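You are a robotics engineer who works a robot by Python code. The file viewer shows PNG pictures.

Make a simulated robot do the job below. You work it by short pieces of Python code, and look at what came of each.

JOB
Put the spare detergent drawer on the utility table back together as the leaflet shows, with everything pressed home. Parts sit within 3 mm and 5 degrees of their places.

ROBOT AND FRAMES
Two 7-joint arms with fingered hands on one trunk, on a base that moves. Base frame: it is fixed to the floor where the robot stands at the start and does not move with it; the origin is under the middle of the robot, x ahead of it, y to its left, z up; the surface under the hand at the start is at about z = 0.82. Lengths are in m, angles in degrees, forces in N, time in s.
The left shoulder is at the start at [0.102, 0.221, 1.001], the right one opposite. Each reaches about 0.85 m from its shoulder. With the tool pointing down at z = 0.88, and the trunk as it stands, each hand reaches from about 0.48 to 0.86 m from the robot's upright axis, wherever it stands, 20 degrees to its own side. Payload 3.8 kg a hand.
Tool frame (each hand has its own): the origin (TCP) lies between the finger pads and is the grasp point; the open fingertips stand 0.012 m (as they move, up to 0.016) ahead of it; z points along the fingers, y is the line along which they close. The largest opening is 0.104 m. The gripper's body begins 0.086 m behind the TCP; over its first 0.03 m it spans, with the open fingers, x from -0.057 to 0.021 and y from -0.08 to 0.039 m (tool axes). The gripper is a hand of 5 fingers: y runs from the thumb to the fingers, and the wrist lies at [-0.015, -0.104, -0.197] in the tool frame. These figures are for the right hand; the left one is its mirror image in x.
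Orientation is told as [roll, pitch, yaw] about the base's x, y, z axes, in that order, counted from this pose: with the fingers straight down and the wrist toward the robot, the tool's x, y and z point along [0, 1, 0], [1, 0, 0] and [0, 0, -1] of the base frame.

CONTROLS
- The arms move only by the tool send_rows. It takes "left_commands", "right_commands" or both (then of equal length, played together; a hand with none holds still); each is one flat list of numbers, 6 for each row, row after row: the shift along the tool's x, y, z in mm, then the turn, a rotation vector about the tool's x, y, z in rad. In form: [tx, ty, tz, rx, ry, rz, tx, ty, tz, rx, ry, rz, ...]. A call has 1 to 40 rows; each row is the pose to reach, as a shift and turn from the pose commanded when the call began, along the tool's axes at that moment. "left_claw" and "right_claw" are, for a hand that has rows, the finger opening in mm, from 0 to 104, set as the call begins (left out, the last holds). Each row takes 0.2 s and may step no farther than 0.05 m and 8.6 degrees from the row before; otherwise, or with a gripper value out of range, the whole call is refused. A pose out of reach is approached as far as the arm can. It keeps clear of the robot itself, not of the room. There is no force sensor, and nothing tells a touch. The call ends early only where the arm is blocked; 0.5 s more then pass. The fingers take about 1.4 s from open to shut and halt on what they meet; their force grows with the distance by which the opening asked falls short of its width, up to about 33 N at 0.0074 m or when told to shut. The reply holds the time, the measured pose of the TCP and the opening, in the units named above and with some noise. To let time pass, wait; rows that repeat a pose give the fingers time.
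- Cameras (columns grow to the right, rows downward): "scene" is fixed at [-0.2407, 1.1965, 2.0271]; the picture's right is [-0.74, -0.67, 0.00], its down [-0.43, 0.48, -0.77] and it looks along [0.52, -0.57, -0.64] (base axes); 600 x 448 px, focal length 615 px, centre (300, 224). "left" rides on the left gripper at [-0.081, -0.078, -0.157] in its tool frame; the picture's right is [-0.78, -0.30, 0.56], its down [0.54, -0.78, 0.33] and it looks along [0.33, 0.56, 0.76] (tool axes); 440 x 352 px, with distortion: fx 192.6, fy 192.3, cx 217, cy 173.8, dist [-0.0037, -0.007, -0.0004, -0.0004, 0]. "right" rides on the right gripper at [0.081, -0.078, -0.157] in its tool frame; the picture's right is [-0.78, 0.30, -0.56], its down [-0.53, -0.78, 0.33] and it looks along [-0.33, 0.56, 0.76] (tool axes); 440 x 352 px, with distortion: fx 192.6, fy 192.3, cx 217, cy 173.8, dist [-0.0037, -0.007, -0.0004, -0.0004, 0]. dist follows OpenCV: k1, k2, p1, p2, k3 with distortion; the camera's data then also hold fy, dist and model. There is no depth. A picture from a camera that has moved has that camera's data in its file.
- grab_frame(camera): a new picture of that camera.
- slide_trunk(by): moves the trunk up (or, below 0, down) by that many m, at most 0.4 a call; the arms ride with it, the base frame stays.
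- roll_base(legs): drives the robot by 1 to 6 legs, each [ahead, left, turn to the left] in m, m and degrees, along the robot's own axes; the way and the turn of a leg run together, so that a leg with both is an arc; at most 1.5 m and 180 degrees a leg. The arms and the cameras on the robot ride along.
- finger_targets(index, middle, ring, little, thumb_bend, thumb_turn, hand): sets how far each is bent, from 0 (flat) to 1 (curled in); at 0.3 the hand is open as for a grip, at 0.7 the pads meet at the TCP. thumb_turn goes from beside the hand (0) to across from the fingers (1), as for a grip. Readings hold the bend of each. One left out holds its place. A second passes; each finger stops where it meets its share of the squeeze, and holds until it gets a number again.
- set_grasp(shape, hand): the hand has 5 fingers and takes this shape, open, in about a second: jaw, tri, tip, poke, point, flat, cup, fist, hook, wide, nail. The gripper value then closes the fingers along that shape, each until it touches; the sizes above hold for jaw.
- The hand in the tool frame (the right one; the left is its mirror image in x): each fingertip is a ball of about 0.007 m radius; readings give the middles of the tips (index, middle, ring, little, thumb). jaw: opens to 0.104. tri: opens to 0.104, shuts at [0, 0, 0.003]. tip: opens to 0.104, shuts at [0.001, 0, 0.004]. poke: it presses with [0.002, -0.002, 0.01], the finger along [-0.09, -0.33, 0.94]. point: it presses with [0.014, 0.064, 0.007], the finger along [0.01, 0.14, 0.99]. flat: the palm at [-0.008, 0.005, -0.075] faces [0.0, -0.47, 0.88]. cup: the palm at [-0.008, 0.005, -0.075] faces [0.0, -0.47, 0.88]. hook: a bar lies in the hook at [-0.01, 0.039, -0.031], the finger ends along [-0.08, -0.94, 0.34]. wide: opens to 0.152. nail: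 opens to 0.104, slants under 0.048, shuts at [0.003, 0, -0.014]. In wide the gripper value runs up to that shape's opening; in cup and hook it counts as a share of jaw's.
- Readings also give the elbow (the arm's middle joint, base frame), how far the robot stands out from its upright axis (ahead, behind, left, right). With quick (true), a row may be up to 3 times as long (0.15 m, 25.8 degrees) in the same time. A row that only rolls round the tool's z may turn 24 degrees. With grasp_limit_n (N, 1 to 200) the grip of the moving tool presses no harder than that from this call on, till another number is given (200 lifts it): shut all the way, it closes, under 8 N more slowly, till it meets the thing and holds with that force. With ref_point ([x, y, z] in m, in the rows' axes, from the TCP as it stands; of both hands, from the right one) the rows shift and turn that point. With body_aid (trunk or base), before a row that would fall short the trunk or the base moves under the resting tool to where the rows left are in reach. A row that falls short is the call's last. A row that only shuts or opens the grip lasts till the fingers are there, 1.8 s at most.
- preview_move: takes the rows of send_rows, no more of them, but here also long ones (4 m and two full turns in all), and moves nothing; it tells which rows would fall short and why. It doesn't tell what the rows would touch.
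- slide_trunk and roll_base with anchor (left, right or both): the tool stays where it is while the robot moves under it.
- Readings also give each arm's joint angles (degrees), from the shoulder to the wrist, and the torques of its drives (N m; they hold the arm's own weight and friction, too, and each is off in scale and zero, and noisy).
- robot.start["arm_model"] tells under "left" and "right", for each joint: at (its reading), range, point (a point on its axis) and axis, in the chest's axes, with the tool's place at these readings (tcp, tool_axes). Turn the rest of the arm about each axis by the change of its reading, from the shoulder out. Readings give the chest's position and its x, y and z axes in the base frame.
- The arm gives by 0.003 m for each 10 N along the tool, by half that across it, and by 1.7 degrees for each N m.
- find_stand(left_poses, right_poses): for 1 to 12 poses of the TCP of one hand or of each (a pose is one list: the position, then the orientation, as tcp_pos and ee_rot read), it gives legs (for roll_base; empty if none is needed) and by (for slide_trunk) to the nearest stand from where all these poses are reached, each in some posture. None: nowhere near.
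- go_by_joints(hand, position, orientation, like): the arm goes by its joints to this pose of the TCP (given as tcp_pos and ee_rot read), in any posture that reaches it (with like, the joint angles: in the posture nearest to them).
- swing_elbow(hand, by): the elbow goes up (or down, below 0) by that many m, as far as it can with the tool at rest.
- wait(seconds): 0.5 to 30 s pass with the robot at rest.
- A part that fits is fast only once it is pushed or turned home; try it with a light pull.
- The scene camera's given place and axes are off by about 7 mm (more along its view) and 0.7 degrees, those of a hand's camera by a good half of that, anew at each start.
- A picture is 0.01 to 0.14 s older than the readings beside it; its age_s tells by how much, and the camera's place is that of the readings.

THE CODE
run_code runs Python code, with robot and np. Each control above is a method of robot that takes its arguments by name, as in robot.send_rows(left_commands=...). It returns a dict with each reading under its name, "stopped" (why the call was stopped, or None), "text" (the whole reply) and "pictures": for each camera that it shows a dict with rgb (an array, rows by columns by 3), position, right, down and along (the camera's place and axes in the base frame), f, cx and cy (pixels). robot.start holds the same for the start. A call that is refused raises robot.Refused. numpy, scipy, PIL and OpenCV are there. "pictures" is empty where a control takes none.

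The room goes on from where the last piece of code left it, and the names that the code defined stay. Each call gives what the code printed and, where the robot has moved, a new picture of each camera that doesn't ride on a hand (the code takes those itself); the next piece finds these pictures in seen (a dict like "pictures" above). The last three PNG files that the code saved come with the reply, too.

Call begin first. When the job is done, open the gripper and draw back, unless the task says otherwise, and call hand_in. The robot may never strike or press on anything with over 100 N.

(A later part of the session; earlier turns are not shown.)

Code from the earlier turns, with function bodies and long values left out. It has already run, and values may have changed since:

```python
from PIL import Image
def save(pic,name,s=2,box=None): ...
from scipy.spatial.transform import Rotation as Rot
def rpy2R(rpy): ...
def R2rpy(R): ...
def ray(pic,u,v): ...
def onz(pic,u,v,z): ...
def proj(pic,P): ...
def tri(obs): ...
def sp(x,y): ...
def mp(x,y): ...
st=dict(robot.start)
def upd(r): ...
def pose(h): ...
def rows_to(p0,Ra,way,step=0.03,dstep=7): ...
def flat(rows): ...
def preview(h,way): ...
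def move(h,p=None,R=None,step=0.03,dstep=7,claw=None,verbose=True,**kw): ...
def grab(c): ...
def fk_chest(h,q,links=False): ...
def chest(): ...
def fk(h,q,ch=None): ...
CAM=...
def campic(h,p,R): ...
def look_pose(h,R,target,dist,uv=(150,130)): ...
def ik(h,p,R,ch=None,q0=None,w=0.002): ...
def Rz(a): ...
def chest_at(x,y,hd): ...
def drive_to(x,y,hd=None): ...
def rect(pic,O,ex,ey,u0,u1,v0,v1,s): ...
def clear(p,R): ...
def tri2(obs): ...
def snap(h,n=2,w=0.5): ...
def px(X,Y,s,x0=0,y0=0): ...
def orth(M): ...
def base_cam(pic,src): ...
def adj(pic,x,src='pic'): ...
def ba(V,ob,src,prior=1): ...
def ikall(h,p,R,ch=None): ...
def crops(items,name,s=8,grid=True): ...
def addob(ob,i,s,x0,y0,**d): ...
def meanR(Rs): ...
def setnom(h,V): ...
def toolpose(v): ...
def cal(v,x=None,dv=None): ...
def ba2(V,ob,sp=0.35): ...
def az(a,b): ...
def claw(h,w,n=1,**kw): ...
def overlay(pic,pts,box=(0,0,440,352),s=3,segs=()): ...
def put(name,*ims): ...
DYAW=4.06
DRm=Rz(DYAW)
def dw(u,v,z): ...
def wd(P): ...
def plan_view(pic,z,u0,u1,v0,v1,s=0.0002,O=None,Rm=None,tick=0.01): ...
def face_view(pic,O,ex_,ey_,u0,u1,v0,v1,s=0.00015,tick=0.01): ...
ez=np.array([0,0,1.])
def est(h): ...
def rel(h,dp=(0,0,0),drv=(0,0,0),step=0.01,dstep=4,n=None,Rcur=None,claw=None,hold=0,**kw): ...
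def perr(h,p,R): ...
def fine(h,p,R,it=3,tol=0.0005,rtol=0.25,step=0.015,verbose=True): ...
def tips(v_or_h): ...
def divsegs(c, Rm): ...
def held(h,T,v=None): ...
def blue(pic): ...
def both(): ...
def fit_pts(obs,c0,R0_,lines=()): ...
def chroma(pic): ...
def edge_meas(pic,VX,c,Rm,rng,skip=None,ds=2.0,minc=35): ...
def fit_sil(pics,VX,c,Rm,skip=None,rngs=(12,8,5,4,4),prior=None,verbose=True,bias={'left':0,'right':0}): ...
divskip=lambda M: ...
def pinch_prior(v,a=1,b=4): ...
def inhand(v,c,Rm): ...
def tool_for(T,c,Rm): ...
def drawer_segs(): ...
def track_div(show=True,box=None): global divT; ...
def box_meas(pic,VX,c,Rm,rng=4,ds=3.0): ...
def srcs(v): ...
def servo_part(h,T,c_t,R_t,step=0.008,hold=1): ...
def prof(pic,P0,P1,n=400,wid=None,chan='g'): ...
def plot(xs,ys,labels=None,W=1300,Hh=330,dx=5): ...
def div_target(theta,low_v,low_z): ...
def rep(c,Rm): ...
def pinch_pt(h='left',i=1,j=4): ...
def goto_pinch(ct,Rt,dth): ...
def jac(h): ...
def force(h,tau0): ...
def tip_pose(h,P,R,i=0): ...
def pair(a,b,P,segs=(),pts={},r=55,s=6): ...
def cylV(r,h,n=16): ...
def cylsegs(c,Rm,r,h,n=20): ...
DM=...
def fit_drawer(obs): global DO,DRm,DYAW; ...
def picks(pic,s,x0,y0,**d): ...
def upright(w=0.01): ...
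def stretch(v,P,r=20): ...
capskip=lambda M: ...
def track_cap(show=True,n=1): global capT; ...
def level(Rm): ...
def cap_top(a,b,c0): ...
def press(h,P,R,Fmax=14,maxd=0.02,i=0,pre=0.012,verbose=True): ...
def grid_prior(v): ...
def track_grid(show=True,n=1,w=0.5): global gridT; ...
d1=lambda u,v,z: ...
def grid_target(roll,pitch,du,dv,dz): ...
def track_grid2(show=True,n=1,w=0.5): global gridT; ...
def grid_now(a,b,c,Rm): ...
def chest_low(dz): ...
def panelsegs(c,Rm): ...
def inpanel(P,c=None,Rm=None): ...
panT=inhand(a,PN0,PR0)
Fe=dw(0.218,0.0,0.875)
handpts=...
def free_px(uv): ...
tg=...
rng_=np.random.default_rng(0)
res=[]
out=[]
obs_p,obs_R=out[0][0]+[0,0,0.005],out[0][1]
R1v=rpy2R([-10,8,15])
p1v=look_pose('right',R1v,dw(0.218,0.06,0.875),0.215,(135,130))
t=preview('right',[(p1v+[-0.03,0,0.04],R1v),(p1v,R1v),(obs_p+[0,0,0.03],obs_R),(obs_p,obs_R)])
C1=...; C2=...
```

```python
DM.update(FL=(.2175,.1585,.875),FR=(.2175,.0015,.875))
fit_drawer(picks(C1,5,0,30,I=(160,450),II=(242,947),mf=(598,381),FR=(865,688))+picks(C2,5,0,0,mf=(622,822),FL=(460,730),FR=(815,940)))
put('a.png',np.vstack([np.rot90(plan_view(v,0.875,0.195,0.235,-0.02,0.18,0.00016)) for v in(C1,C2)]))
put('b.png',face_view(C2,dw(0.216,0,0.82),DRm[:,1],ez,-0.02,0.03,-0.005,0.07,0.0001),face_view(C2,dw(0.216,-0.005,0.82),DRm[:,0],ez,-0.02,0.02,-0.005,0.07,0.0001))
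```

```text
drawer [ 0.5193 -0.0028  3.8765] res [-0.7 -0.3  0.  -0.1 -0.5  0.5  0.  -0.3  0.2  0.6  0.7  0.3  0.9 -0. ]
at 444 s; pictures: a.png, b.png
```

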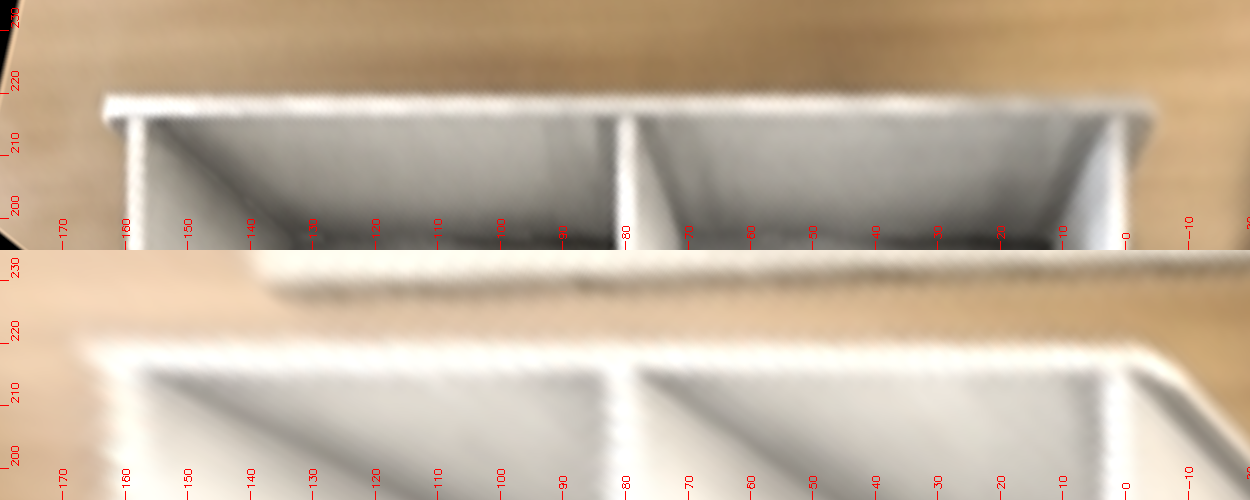

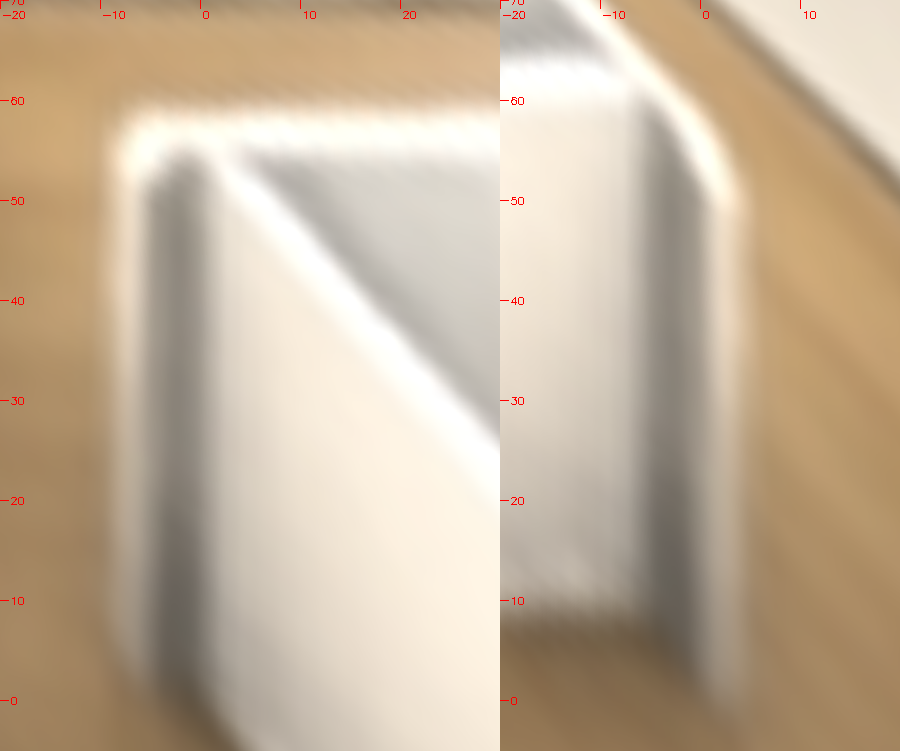

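```python
RsP=Rz(DYAW-90)   # length axis along -v, front normal along +u
def pan_pose(c,Rm): return tool_for(panT,np.array(c),Rm)
c0,R0_=held('left',panT)
w1=pan_pose(c0+[0,0,0.035],R0_)
w2=pan_pose([0.70,0.48,0.868],Rz(-30))
w3=pan_pose([0.69,0.42,0.875],RsP)
w4=pan_pose([0.715,0.33,0.905],RsP)
w5=pan_pose(dw(0.21,0.08,0.905),RsP)
w6=pan_pose(dw(0.2205,0.08,0.825),RsP)
for w in(w1,w2,w3,w4,w5,w6): print(w[0],R2rpy(w[1]).round(1))
print(preview('left',[w1,w2,w3,w4,w5,w6]))
```

```text
[0.717  0.5569 0.9342] [-13.9   6.8 117.9]
[0.7042 0.4875 0.9348] [-13.9   6.8  60.3]
[0.6986 0.4207 0.9418] [-13.9   6.8   4.1]
[0.7236 0.3307 0.9718] [-13.9   6.8   4.1]
[0.732  0.0919 0.9718] [-13.9   6.8   4.1]
[0.7425 0.0927 0.8918] [-13.9   6.8   4.1]
every row is in reach
left fingertips at the last pose, as now bent (base frame): [[0.754, 0.085, 0.888], [0.754, 0.102, 0.884], [0.742, 0.134, 0.948], [0.739, 0.147, 0.951], [0.728, 0.092, 0.89]]
at 444 s; pictures: scene
```

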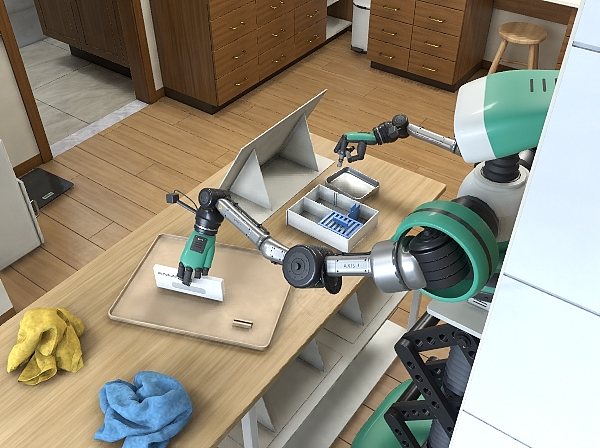

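```python
move('left',*w1,step=0.008)
move('left',*w2,step=0.015,dstep=3.5); print(st['left_fingertips'][:2],st['left_fingertips'][4])
move('left',*w3,step=0.015,dstep=3.5); print(st['left_fingertips'][:2],st['left_fingertips'][4])
upd(robot.wait(seconds=0.5)); a,b=both()
put('a.png',overlay(a,{},(130,120,360,300),4,panelsegs(*held('left',panT,a))))
put('b.png',overlay(b,{},(0,40,130,160),8,panelsegs(*held('left',panT,a))))
```

```text
left at [0.7187 0.5586 0.9343] [-13.9   6.8 117.9] err mm [1.7253 1.684  0.0719] deg 0.05 open 0.0125
left at [0.7044 0.4866 0.9331] [-14.1   6.5  60.2] err mm [ 0.2486 -0.9248 -1.6718] deg 0.37 open 0.0116
[[-0.008, 0.0115, 0.0041], [0.0086, 0.0134, 0.0044]] [0.0001, -0.0152, 0.0023]
left at [0.697  0.4212 0.9429] [-14.1   7.3   3.8] err mm [-1.5614  0.4523  1.1282] deg 0.61 open 0.0127
[[-0.0093, 0.0118, 0.0046], [0.0078, 0.0118, 0.0036]] [-0.0005, -0.0154, 0.0031]
at 453 s; pictures: scene, a.png, b.png
```

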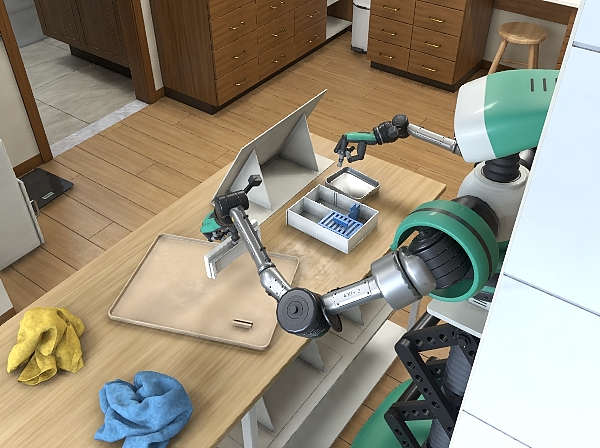

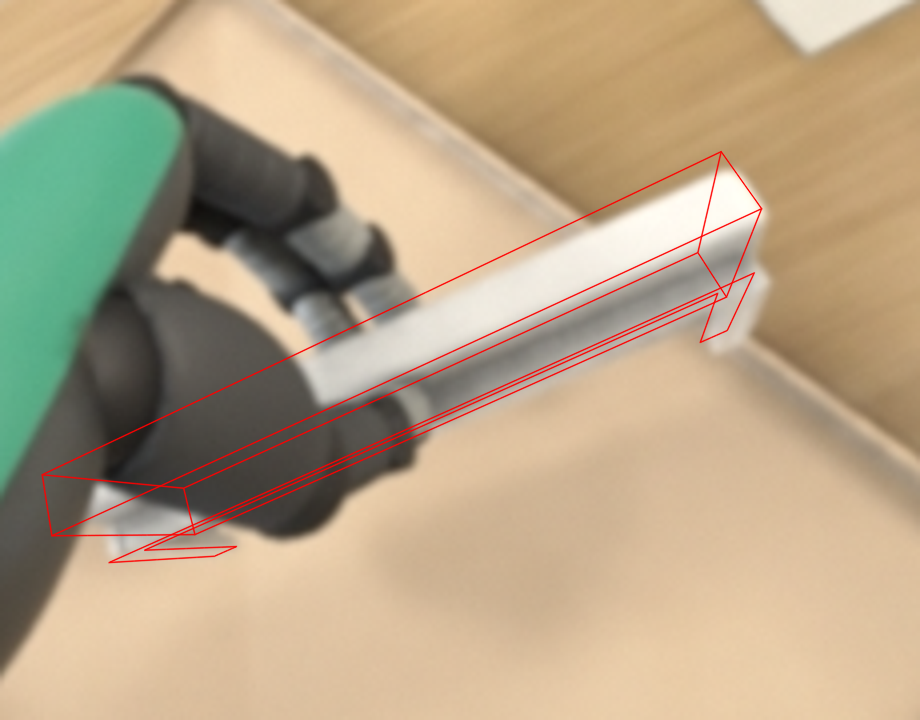

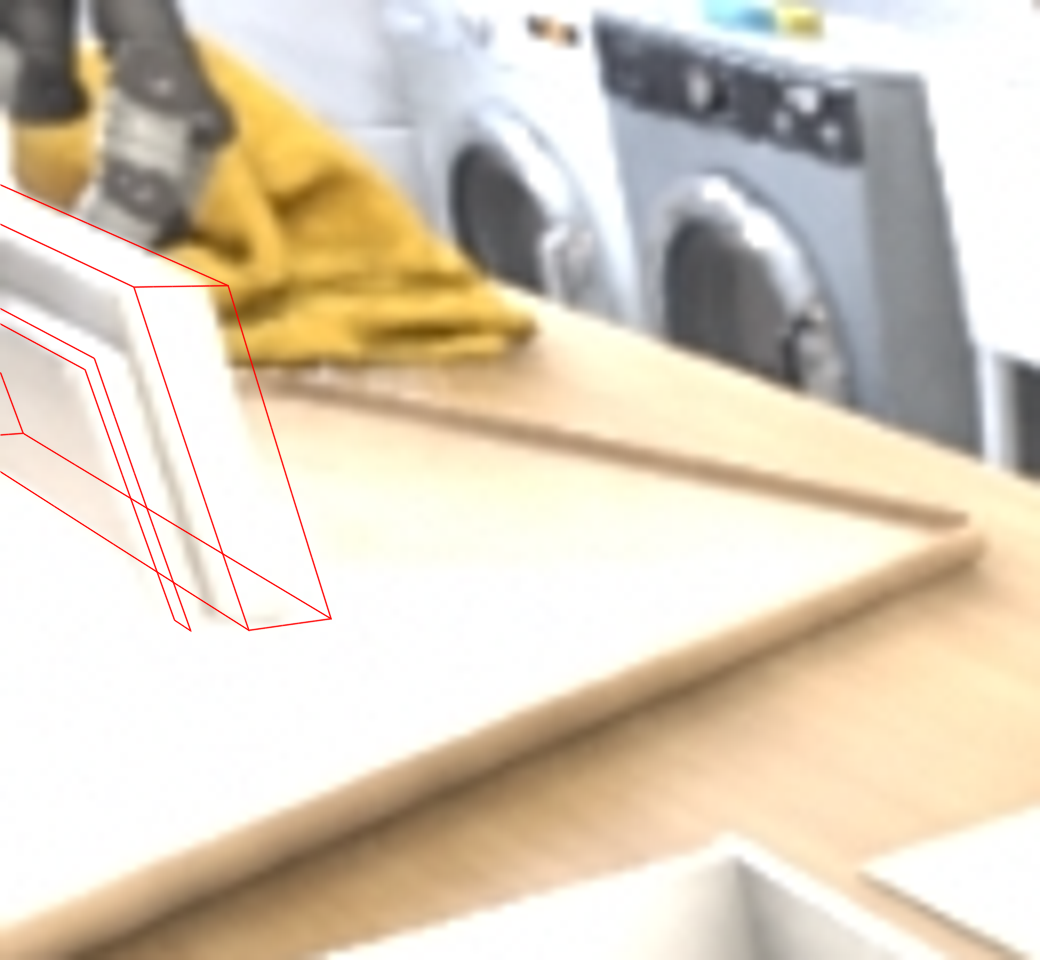

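```python
move('left',*w4,step=0.015)
move('left',*w5,step=0.02); print(st['left_fingertips'][:2],st['left_fingertips'][4])
move('left',*pan_pose(dw(0.2225,0.08,0.90),RsP),step=0.006)
upd(robot.wait(seconds=0.5)); a=cal(snap('left',3,0)); b=cal(snap('right',3,0))
put('a.png',overlay(a,{},(130,130,360,300),5))
put('b.png',overlay(b,{},(50,50,220,240),6))
print(st['left_fingertips'][:2],st['left_fingertips'][4])
```

```text
left at [0.7239 0.3281 0.9706] [-13.6   6.5   4. ] err mm [ 0.3386 -2.6477 -1.1718] deg 0.47 open 0.0116
left at [0.7328 0.0961 0.9723] [-14.1   6.5   4.3] err mm [0.814  4.1519 0.5282] deg 0.41 open 0.0116
[[-0.0093, 0.0118, 0.0046], [0.0077, 0.0128, 0.0045]] [-0.0005, -0.0144, 0.0028]
left at [0.743  0.0902 0.968 ] [-13.9   7.1   4.1] err mm [-1.4574 -2.5932  1.2282] deg 0.29 open 0.0116
[[-0.0093, 0.0118, 0.0046], [0.0077, 0.0128, 0.0045]] [-0.0002, -0.0149, 0.0026]
at 460 s; pictures: scene, a.png, b.png
```

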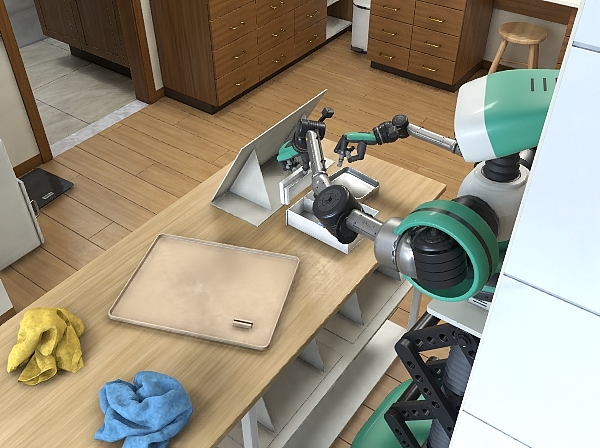

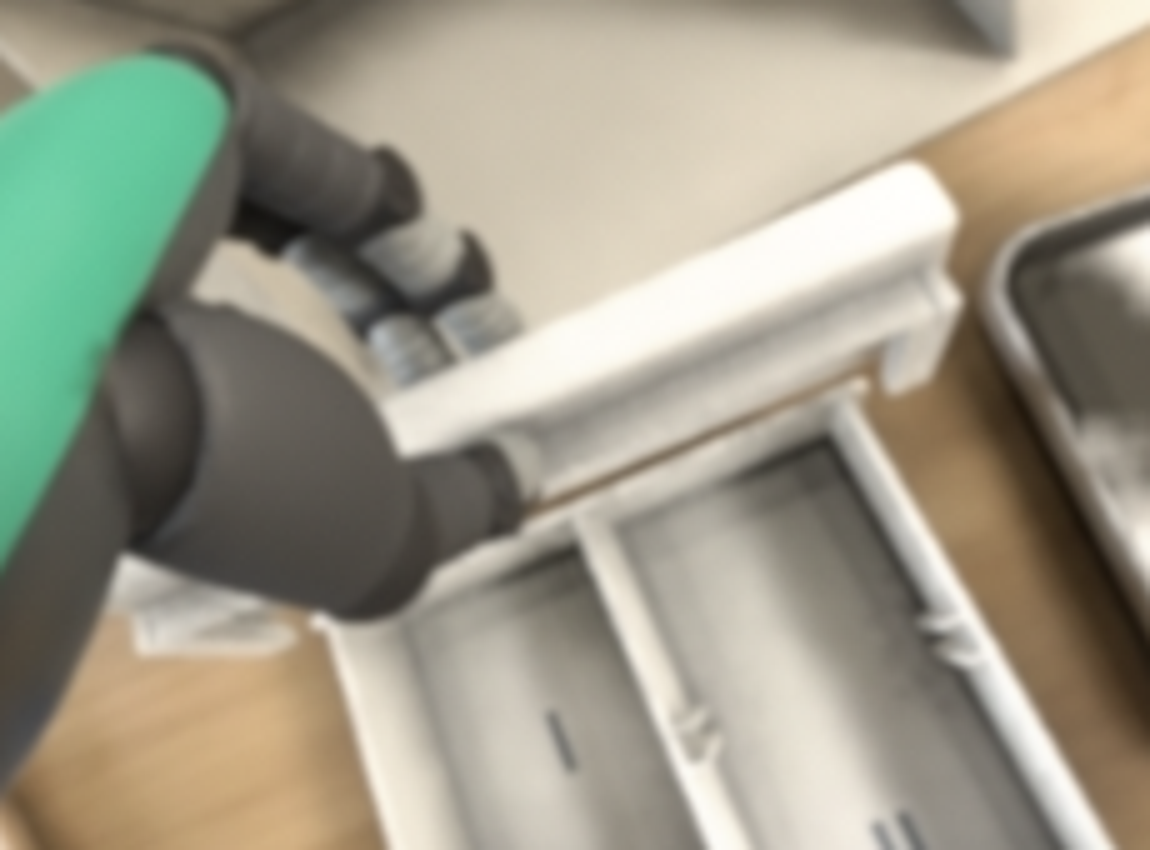

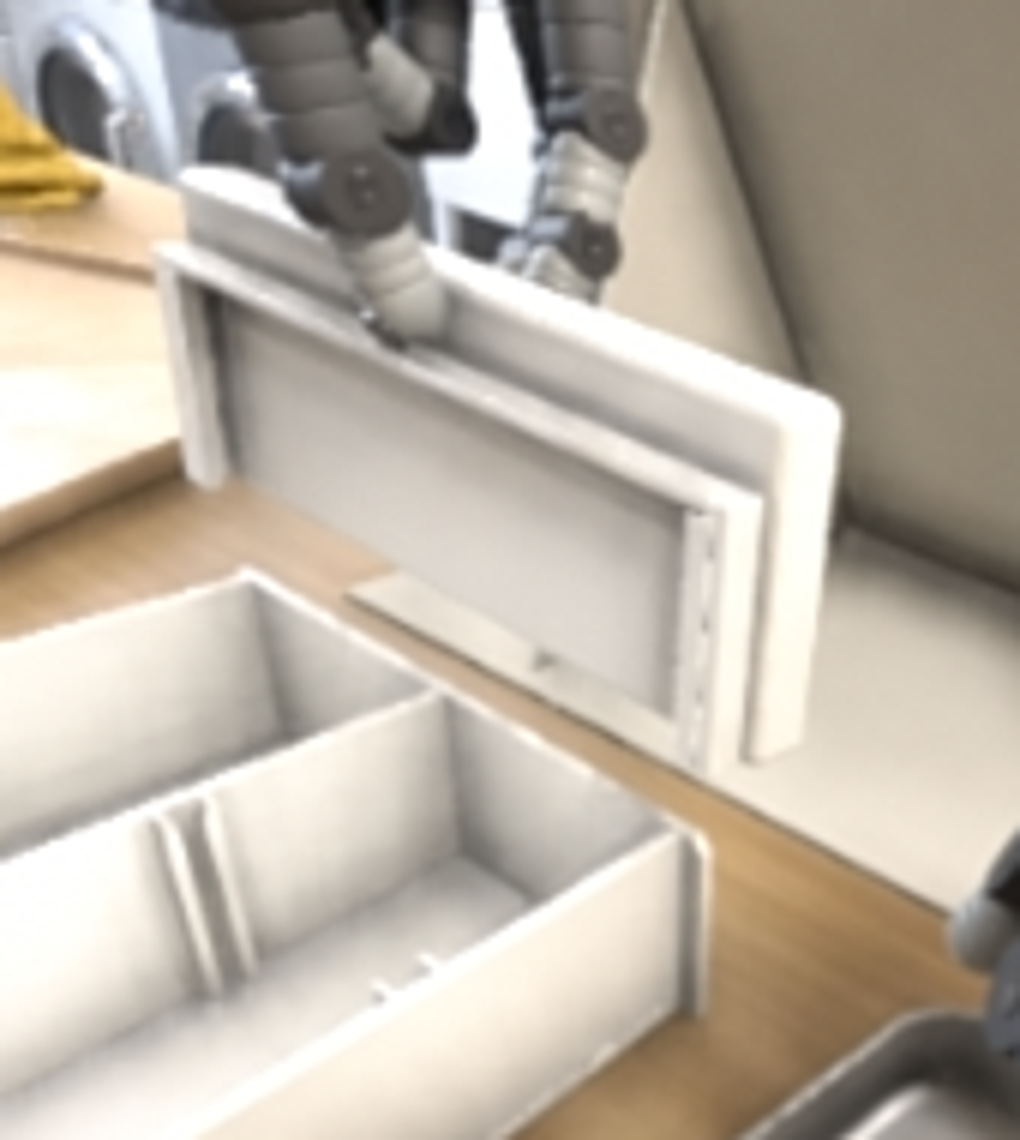

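```python
a,b=both()
c0,R0_=held('left',panT,a)
print(wd(c0), R2rpy(a['tp'][1]), st['left_opening'])
A=overlay(a,{},(130,130,360,300),5); B=overlay(b,{},(40,40,230,250),5)
put('p1.png',A); put('p2.png',B)
put('p3.png',overlay(a,{},(0,0,440,352),2,panelsegs(c0,R0_)),overlay(b,{},(0,0,440,352),2,panelsegs(c0,R0_)))
```

```text
[0.2214 0.0773 0.9012] [-13.9676   7.1223   4.1802] 0.0115
at 460 s; pictures: p1.png, p2.png, p3.png
```

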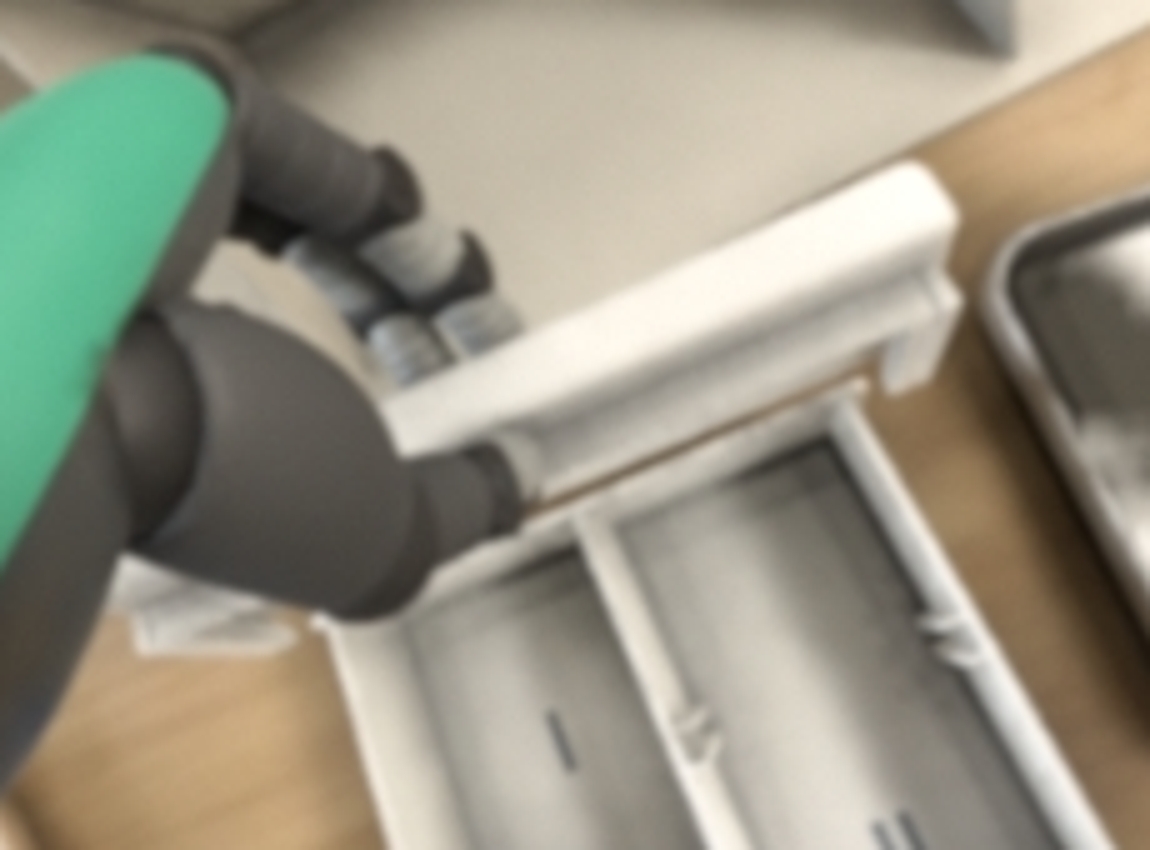

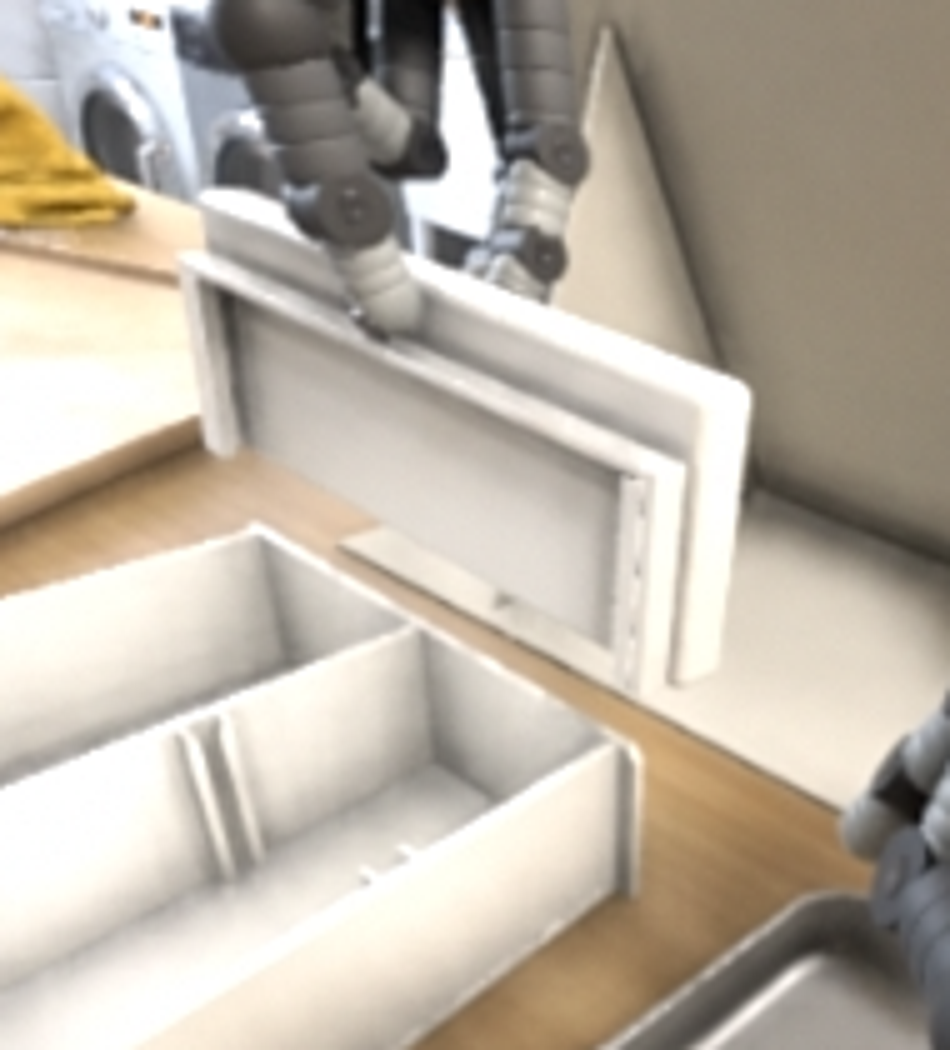

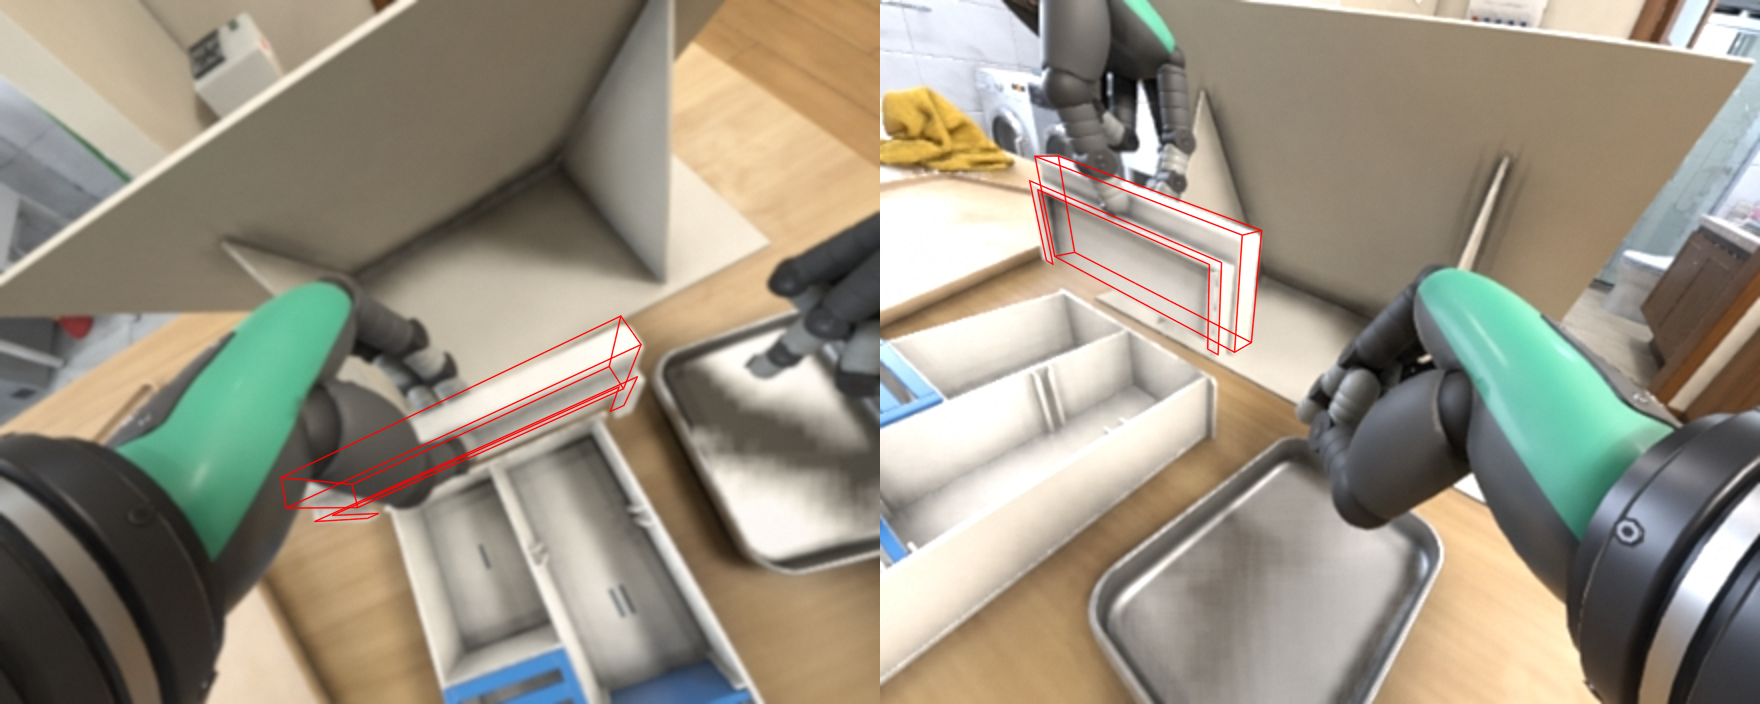

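```python
def pb(X,Y): return np.array(px(X,Y,5,40,40))
def pa(X,Y): return np.array(px(X,Y,5,130,130))
obs=[(b,(-.089,-.009,.0585),pb(180,257)),(b,(-.089,-.009,0),pb(207,448)),(b,(-.0805,-.009,0),pb(226,458)),(b,(-.0805,-.009,.0545),pb(203,280)),
(b,(.0805,-.009,.0545),pb(622,473)),(b,(.0805,-.009,0),pb(613,682)),(b,(.089,-.009,0),pb(640,698)),(b,(.094,0,0),pb(683,686)),(b,(.094,.016,0),pb(718,668)),(b,(.094,.016,.073),pb(752,381)),
(a,(.094,.016,.073),pa(920,155)),(a,(.094,0,.073),pa(962,212)),(a,(.089,-.009,.0585),pa(962,295)),(a,(.089,-.009,0),pa(925,378)),(a,(.0805,-.009,0),pa(890,395)),(a,(-.089,-.009,.0585),pa(138,655)),(a,(-.0805,-.009,0),pa(297,637)),(a,(-.089,-.009,0),pa(272,652))]
c1,R1=fit_pts(obs,c0,R0_)
RsP=Rz(DYAW-90)
def rep(c,R):
    print('origin',(wd(c)*1000).round(1),'rot vs target(u,v,z) deg',np.degrees(DRm.T@Rot.from_matrix(R@RsP.T).as_rotvec()).round(2))
    for k,m in dict(Rb=(.085,0,0),Lb=(-.085,0,0),Rt=(.085,0,.0545),Lt=(-.085,0,.0545)).items(): print(k,(wd(c+R@np.array(m))*1000).round(1))
rep(c1,R1)
put('p1.png',overlay(a,{},(130,130,360,300),6,panelsegs(c1,R1)+drawer_segs()))
put('p2.png',overlay(b,{},(40,40,230,250),6,panelsegs(c1,R1)+drawer_segs()))
```

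```text
res [-0.8 -1.1  0.9  0.9  0.2  0.7 -1.5 -1.2 -0.5 -1.1 -0.6  0.  -0.8 -0.2 -1.   1.1  0.7  0.1  0.4  0.9 -0.7 -1.9  1.   0.9 -0.9  0.7 -0.3 -0.4 -0.2
 -0.9  0.8 -1.1  0.9  0.2  0.3 -0.5]
origin [218.4  75.8 900.8] rot vs target(u,v,z) deg [ 0.19  2.06 -0.69]
Rb [217.4  -9.2 900.5]
Lb [219.5 160.8 901. ]
Rt [219.4  -9.4 955. ]
Lt [221.4 160.6 955.5]
at 460 s; pictures: p1.png, p2.png
```

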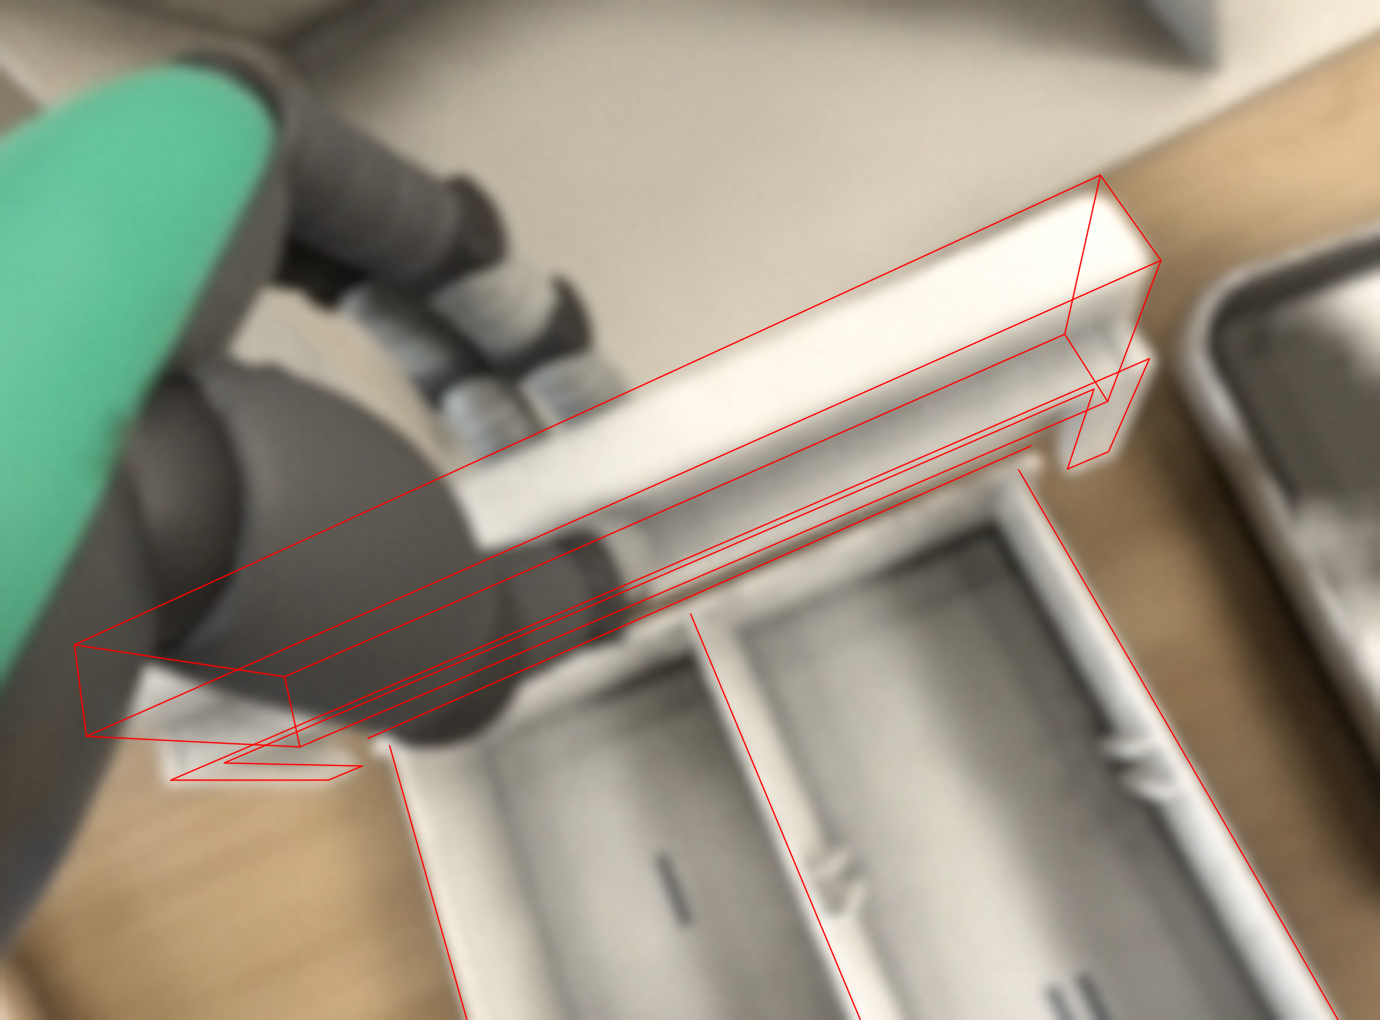

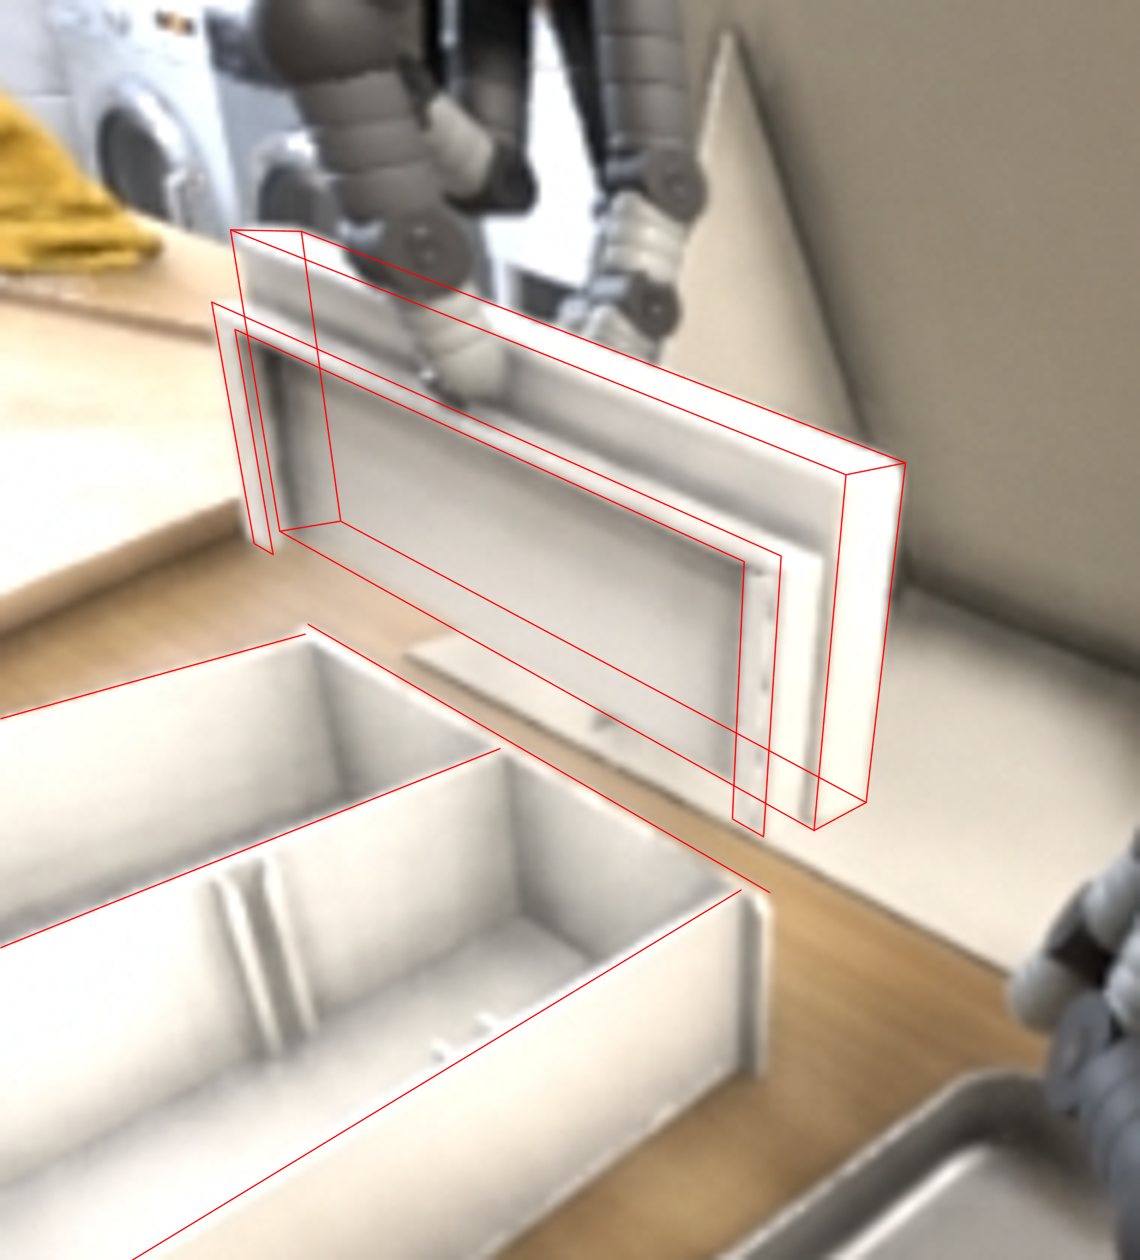

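```python
panT=inhand(a,c1,R1)
m0=np.array([.085,0,0])
def ptar(du,dv,dz,tilt=0,yaw=0,lean=0):
    R=Rot.from_rotvec(DRm@np.radians([tilt,lean,yaw])).as_matrix()@Rz(DYAW-90)
    P=dw(.2195+du*1e-3,.0797-.085+dv*1e-3,.875+dz*1e-3)
    return P-R@m0,R
c,R=ptar(3,-6,6,4); rep(c,R)
p,Rt=pan_pose(c,R); print(p,R2rpy(Rt)); print(preview('left',[(p,Rt)]))
```

```text
origin [222.5  73.5 886.9] rot vs target(u,v,z) deg [ 4. -0. -0.]
Rb [222.5 -11.3 881. ]
Lb [222.5 158.3 892.9]
Rt [222.5 -15.1 935.4]
Lt [222.5 154.5 947.2]
[0.746  0.0836 0.9545] [-10.1658   4.9836   5.2043]
every row is in reach
left fingertips at the last pose, as now bent (base frame): [[0.759, 0.076, 0.951], [0.759, 0.093, 0.948], [0.745, 0.12, 1.014], [0.743, 0.133, 1.017], [0.732, 0.083, 0.953]]
at 460 s; pictures: scene
```

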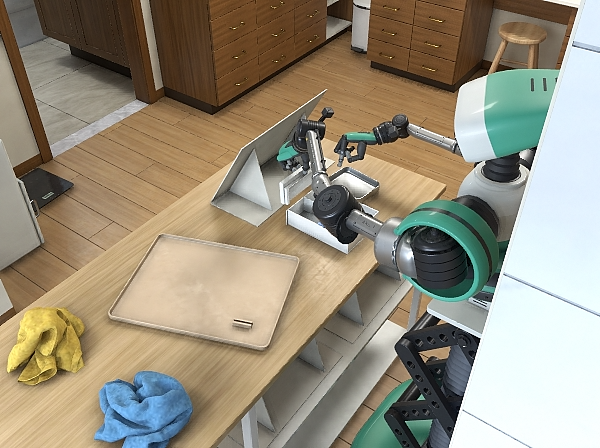

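```python
servo_part('left',panT,c,R,step=0.005); servo_part('left',panT,c,R,step=0.005)
a,b=both(); c2,R2=held('left',panT,a); rep(c2,R2)
put('p1.png',overlay(a,{},(130,130,360,300),6,panelsegs(c2,R2)))
put('p2.png',overlay(b,{},(40,60,230,250),6,panelsegs(c2,R2)))
s0=robot.start['pictures']['scene']['rgb']; 
put('p3.png',np.array(Image.fromarray(s0).resize((900,672),Image.BICUBIC)),np.array(Image.fromarray(seen['scene']['rgb']).crop((200,290,290,360)).resize((720,560),Image.BICUBIC)))
```

```text
origin [221.5  73.4 887.5] rot vs target(u,v,z) deg [ 4.    0.17 -0.1 ]
Rb [221.4 -11.4 881.6]
Lb [221.7 158.2 893.4]
Rt [221.5 -15.2 936. ]
Lt [221.9 154.4 947.8]
at 462 s; pictures: scene, p1.png, p2.png, p3.png
```

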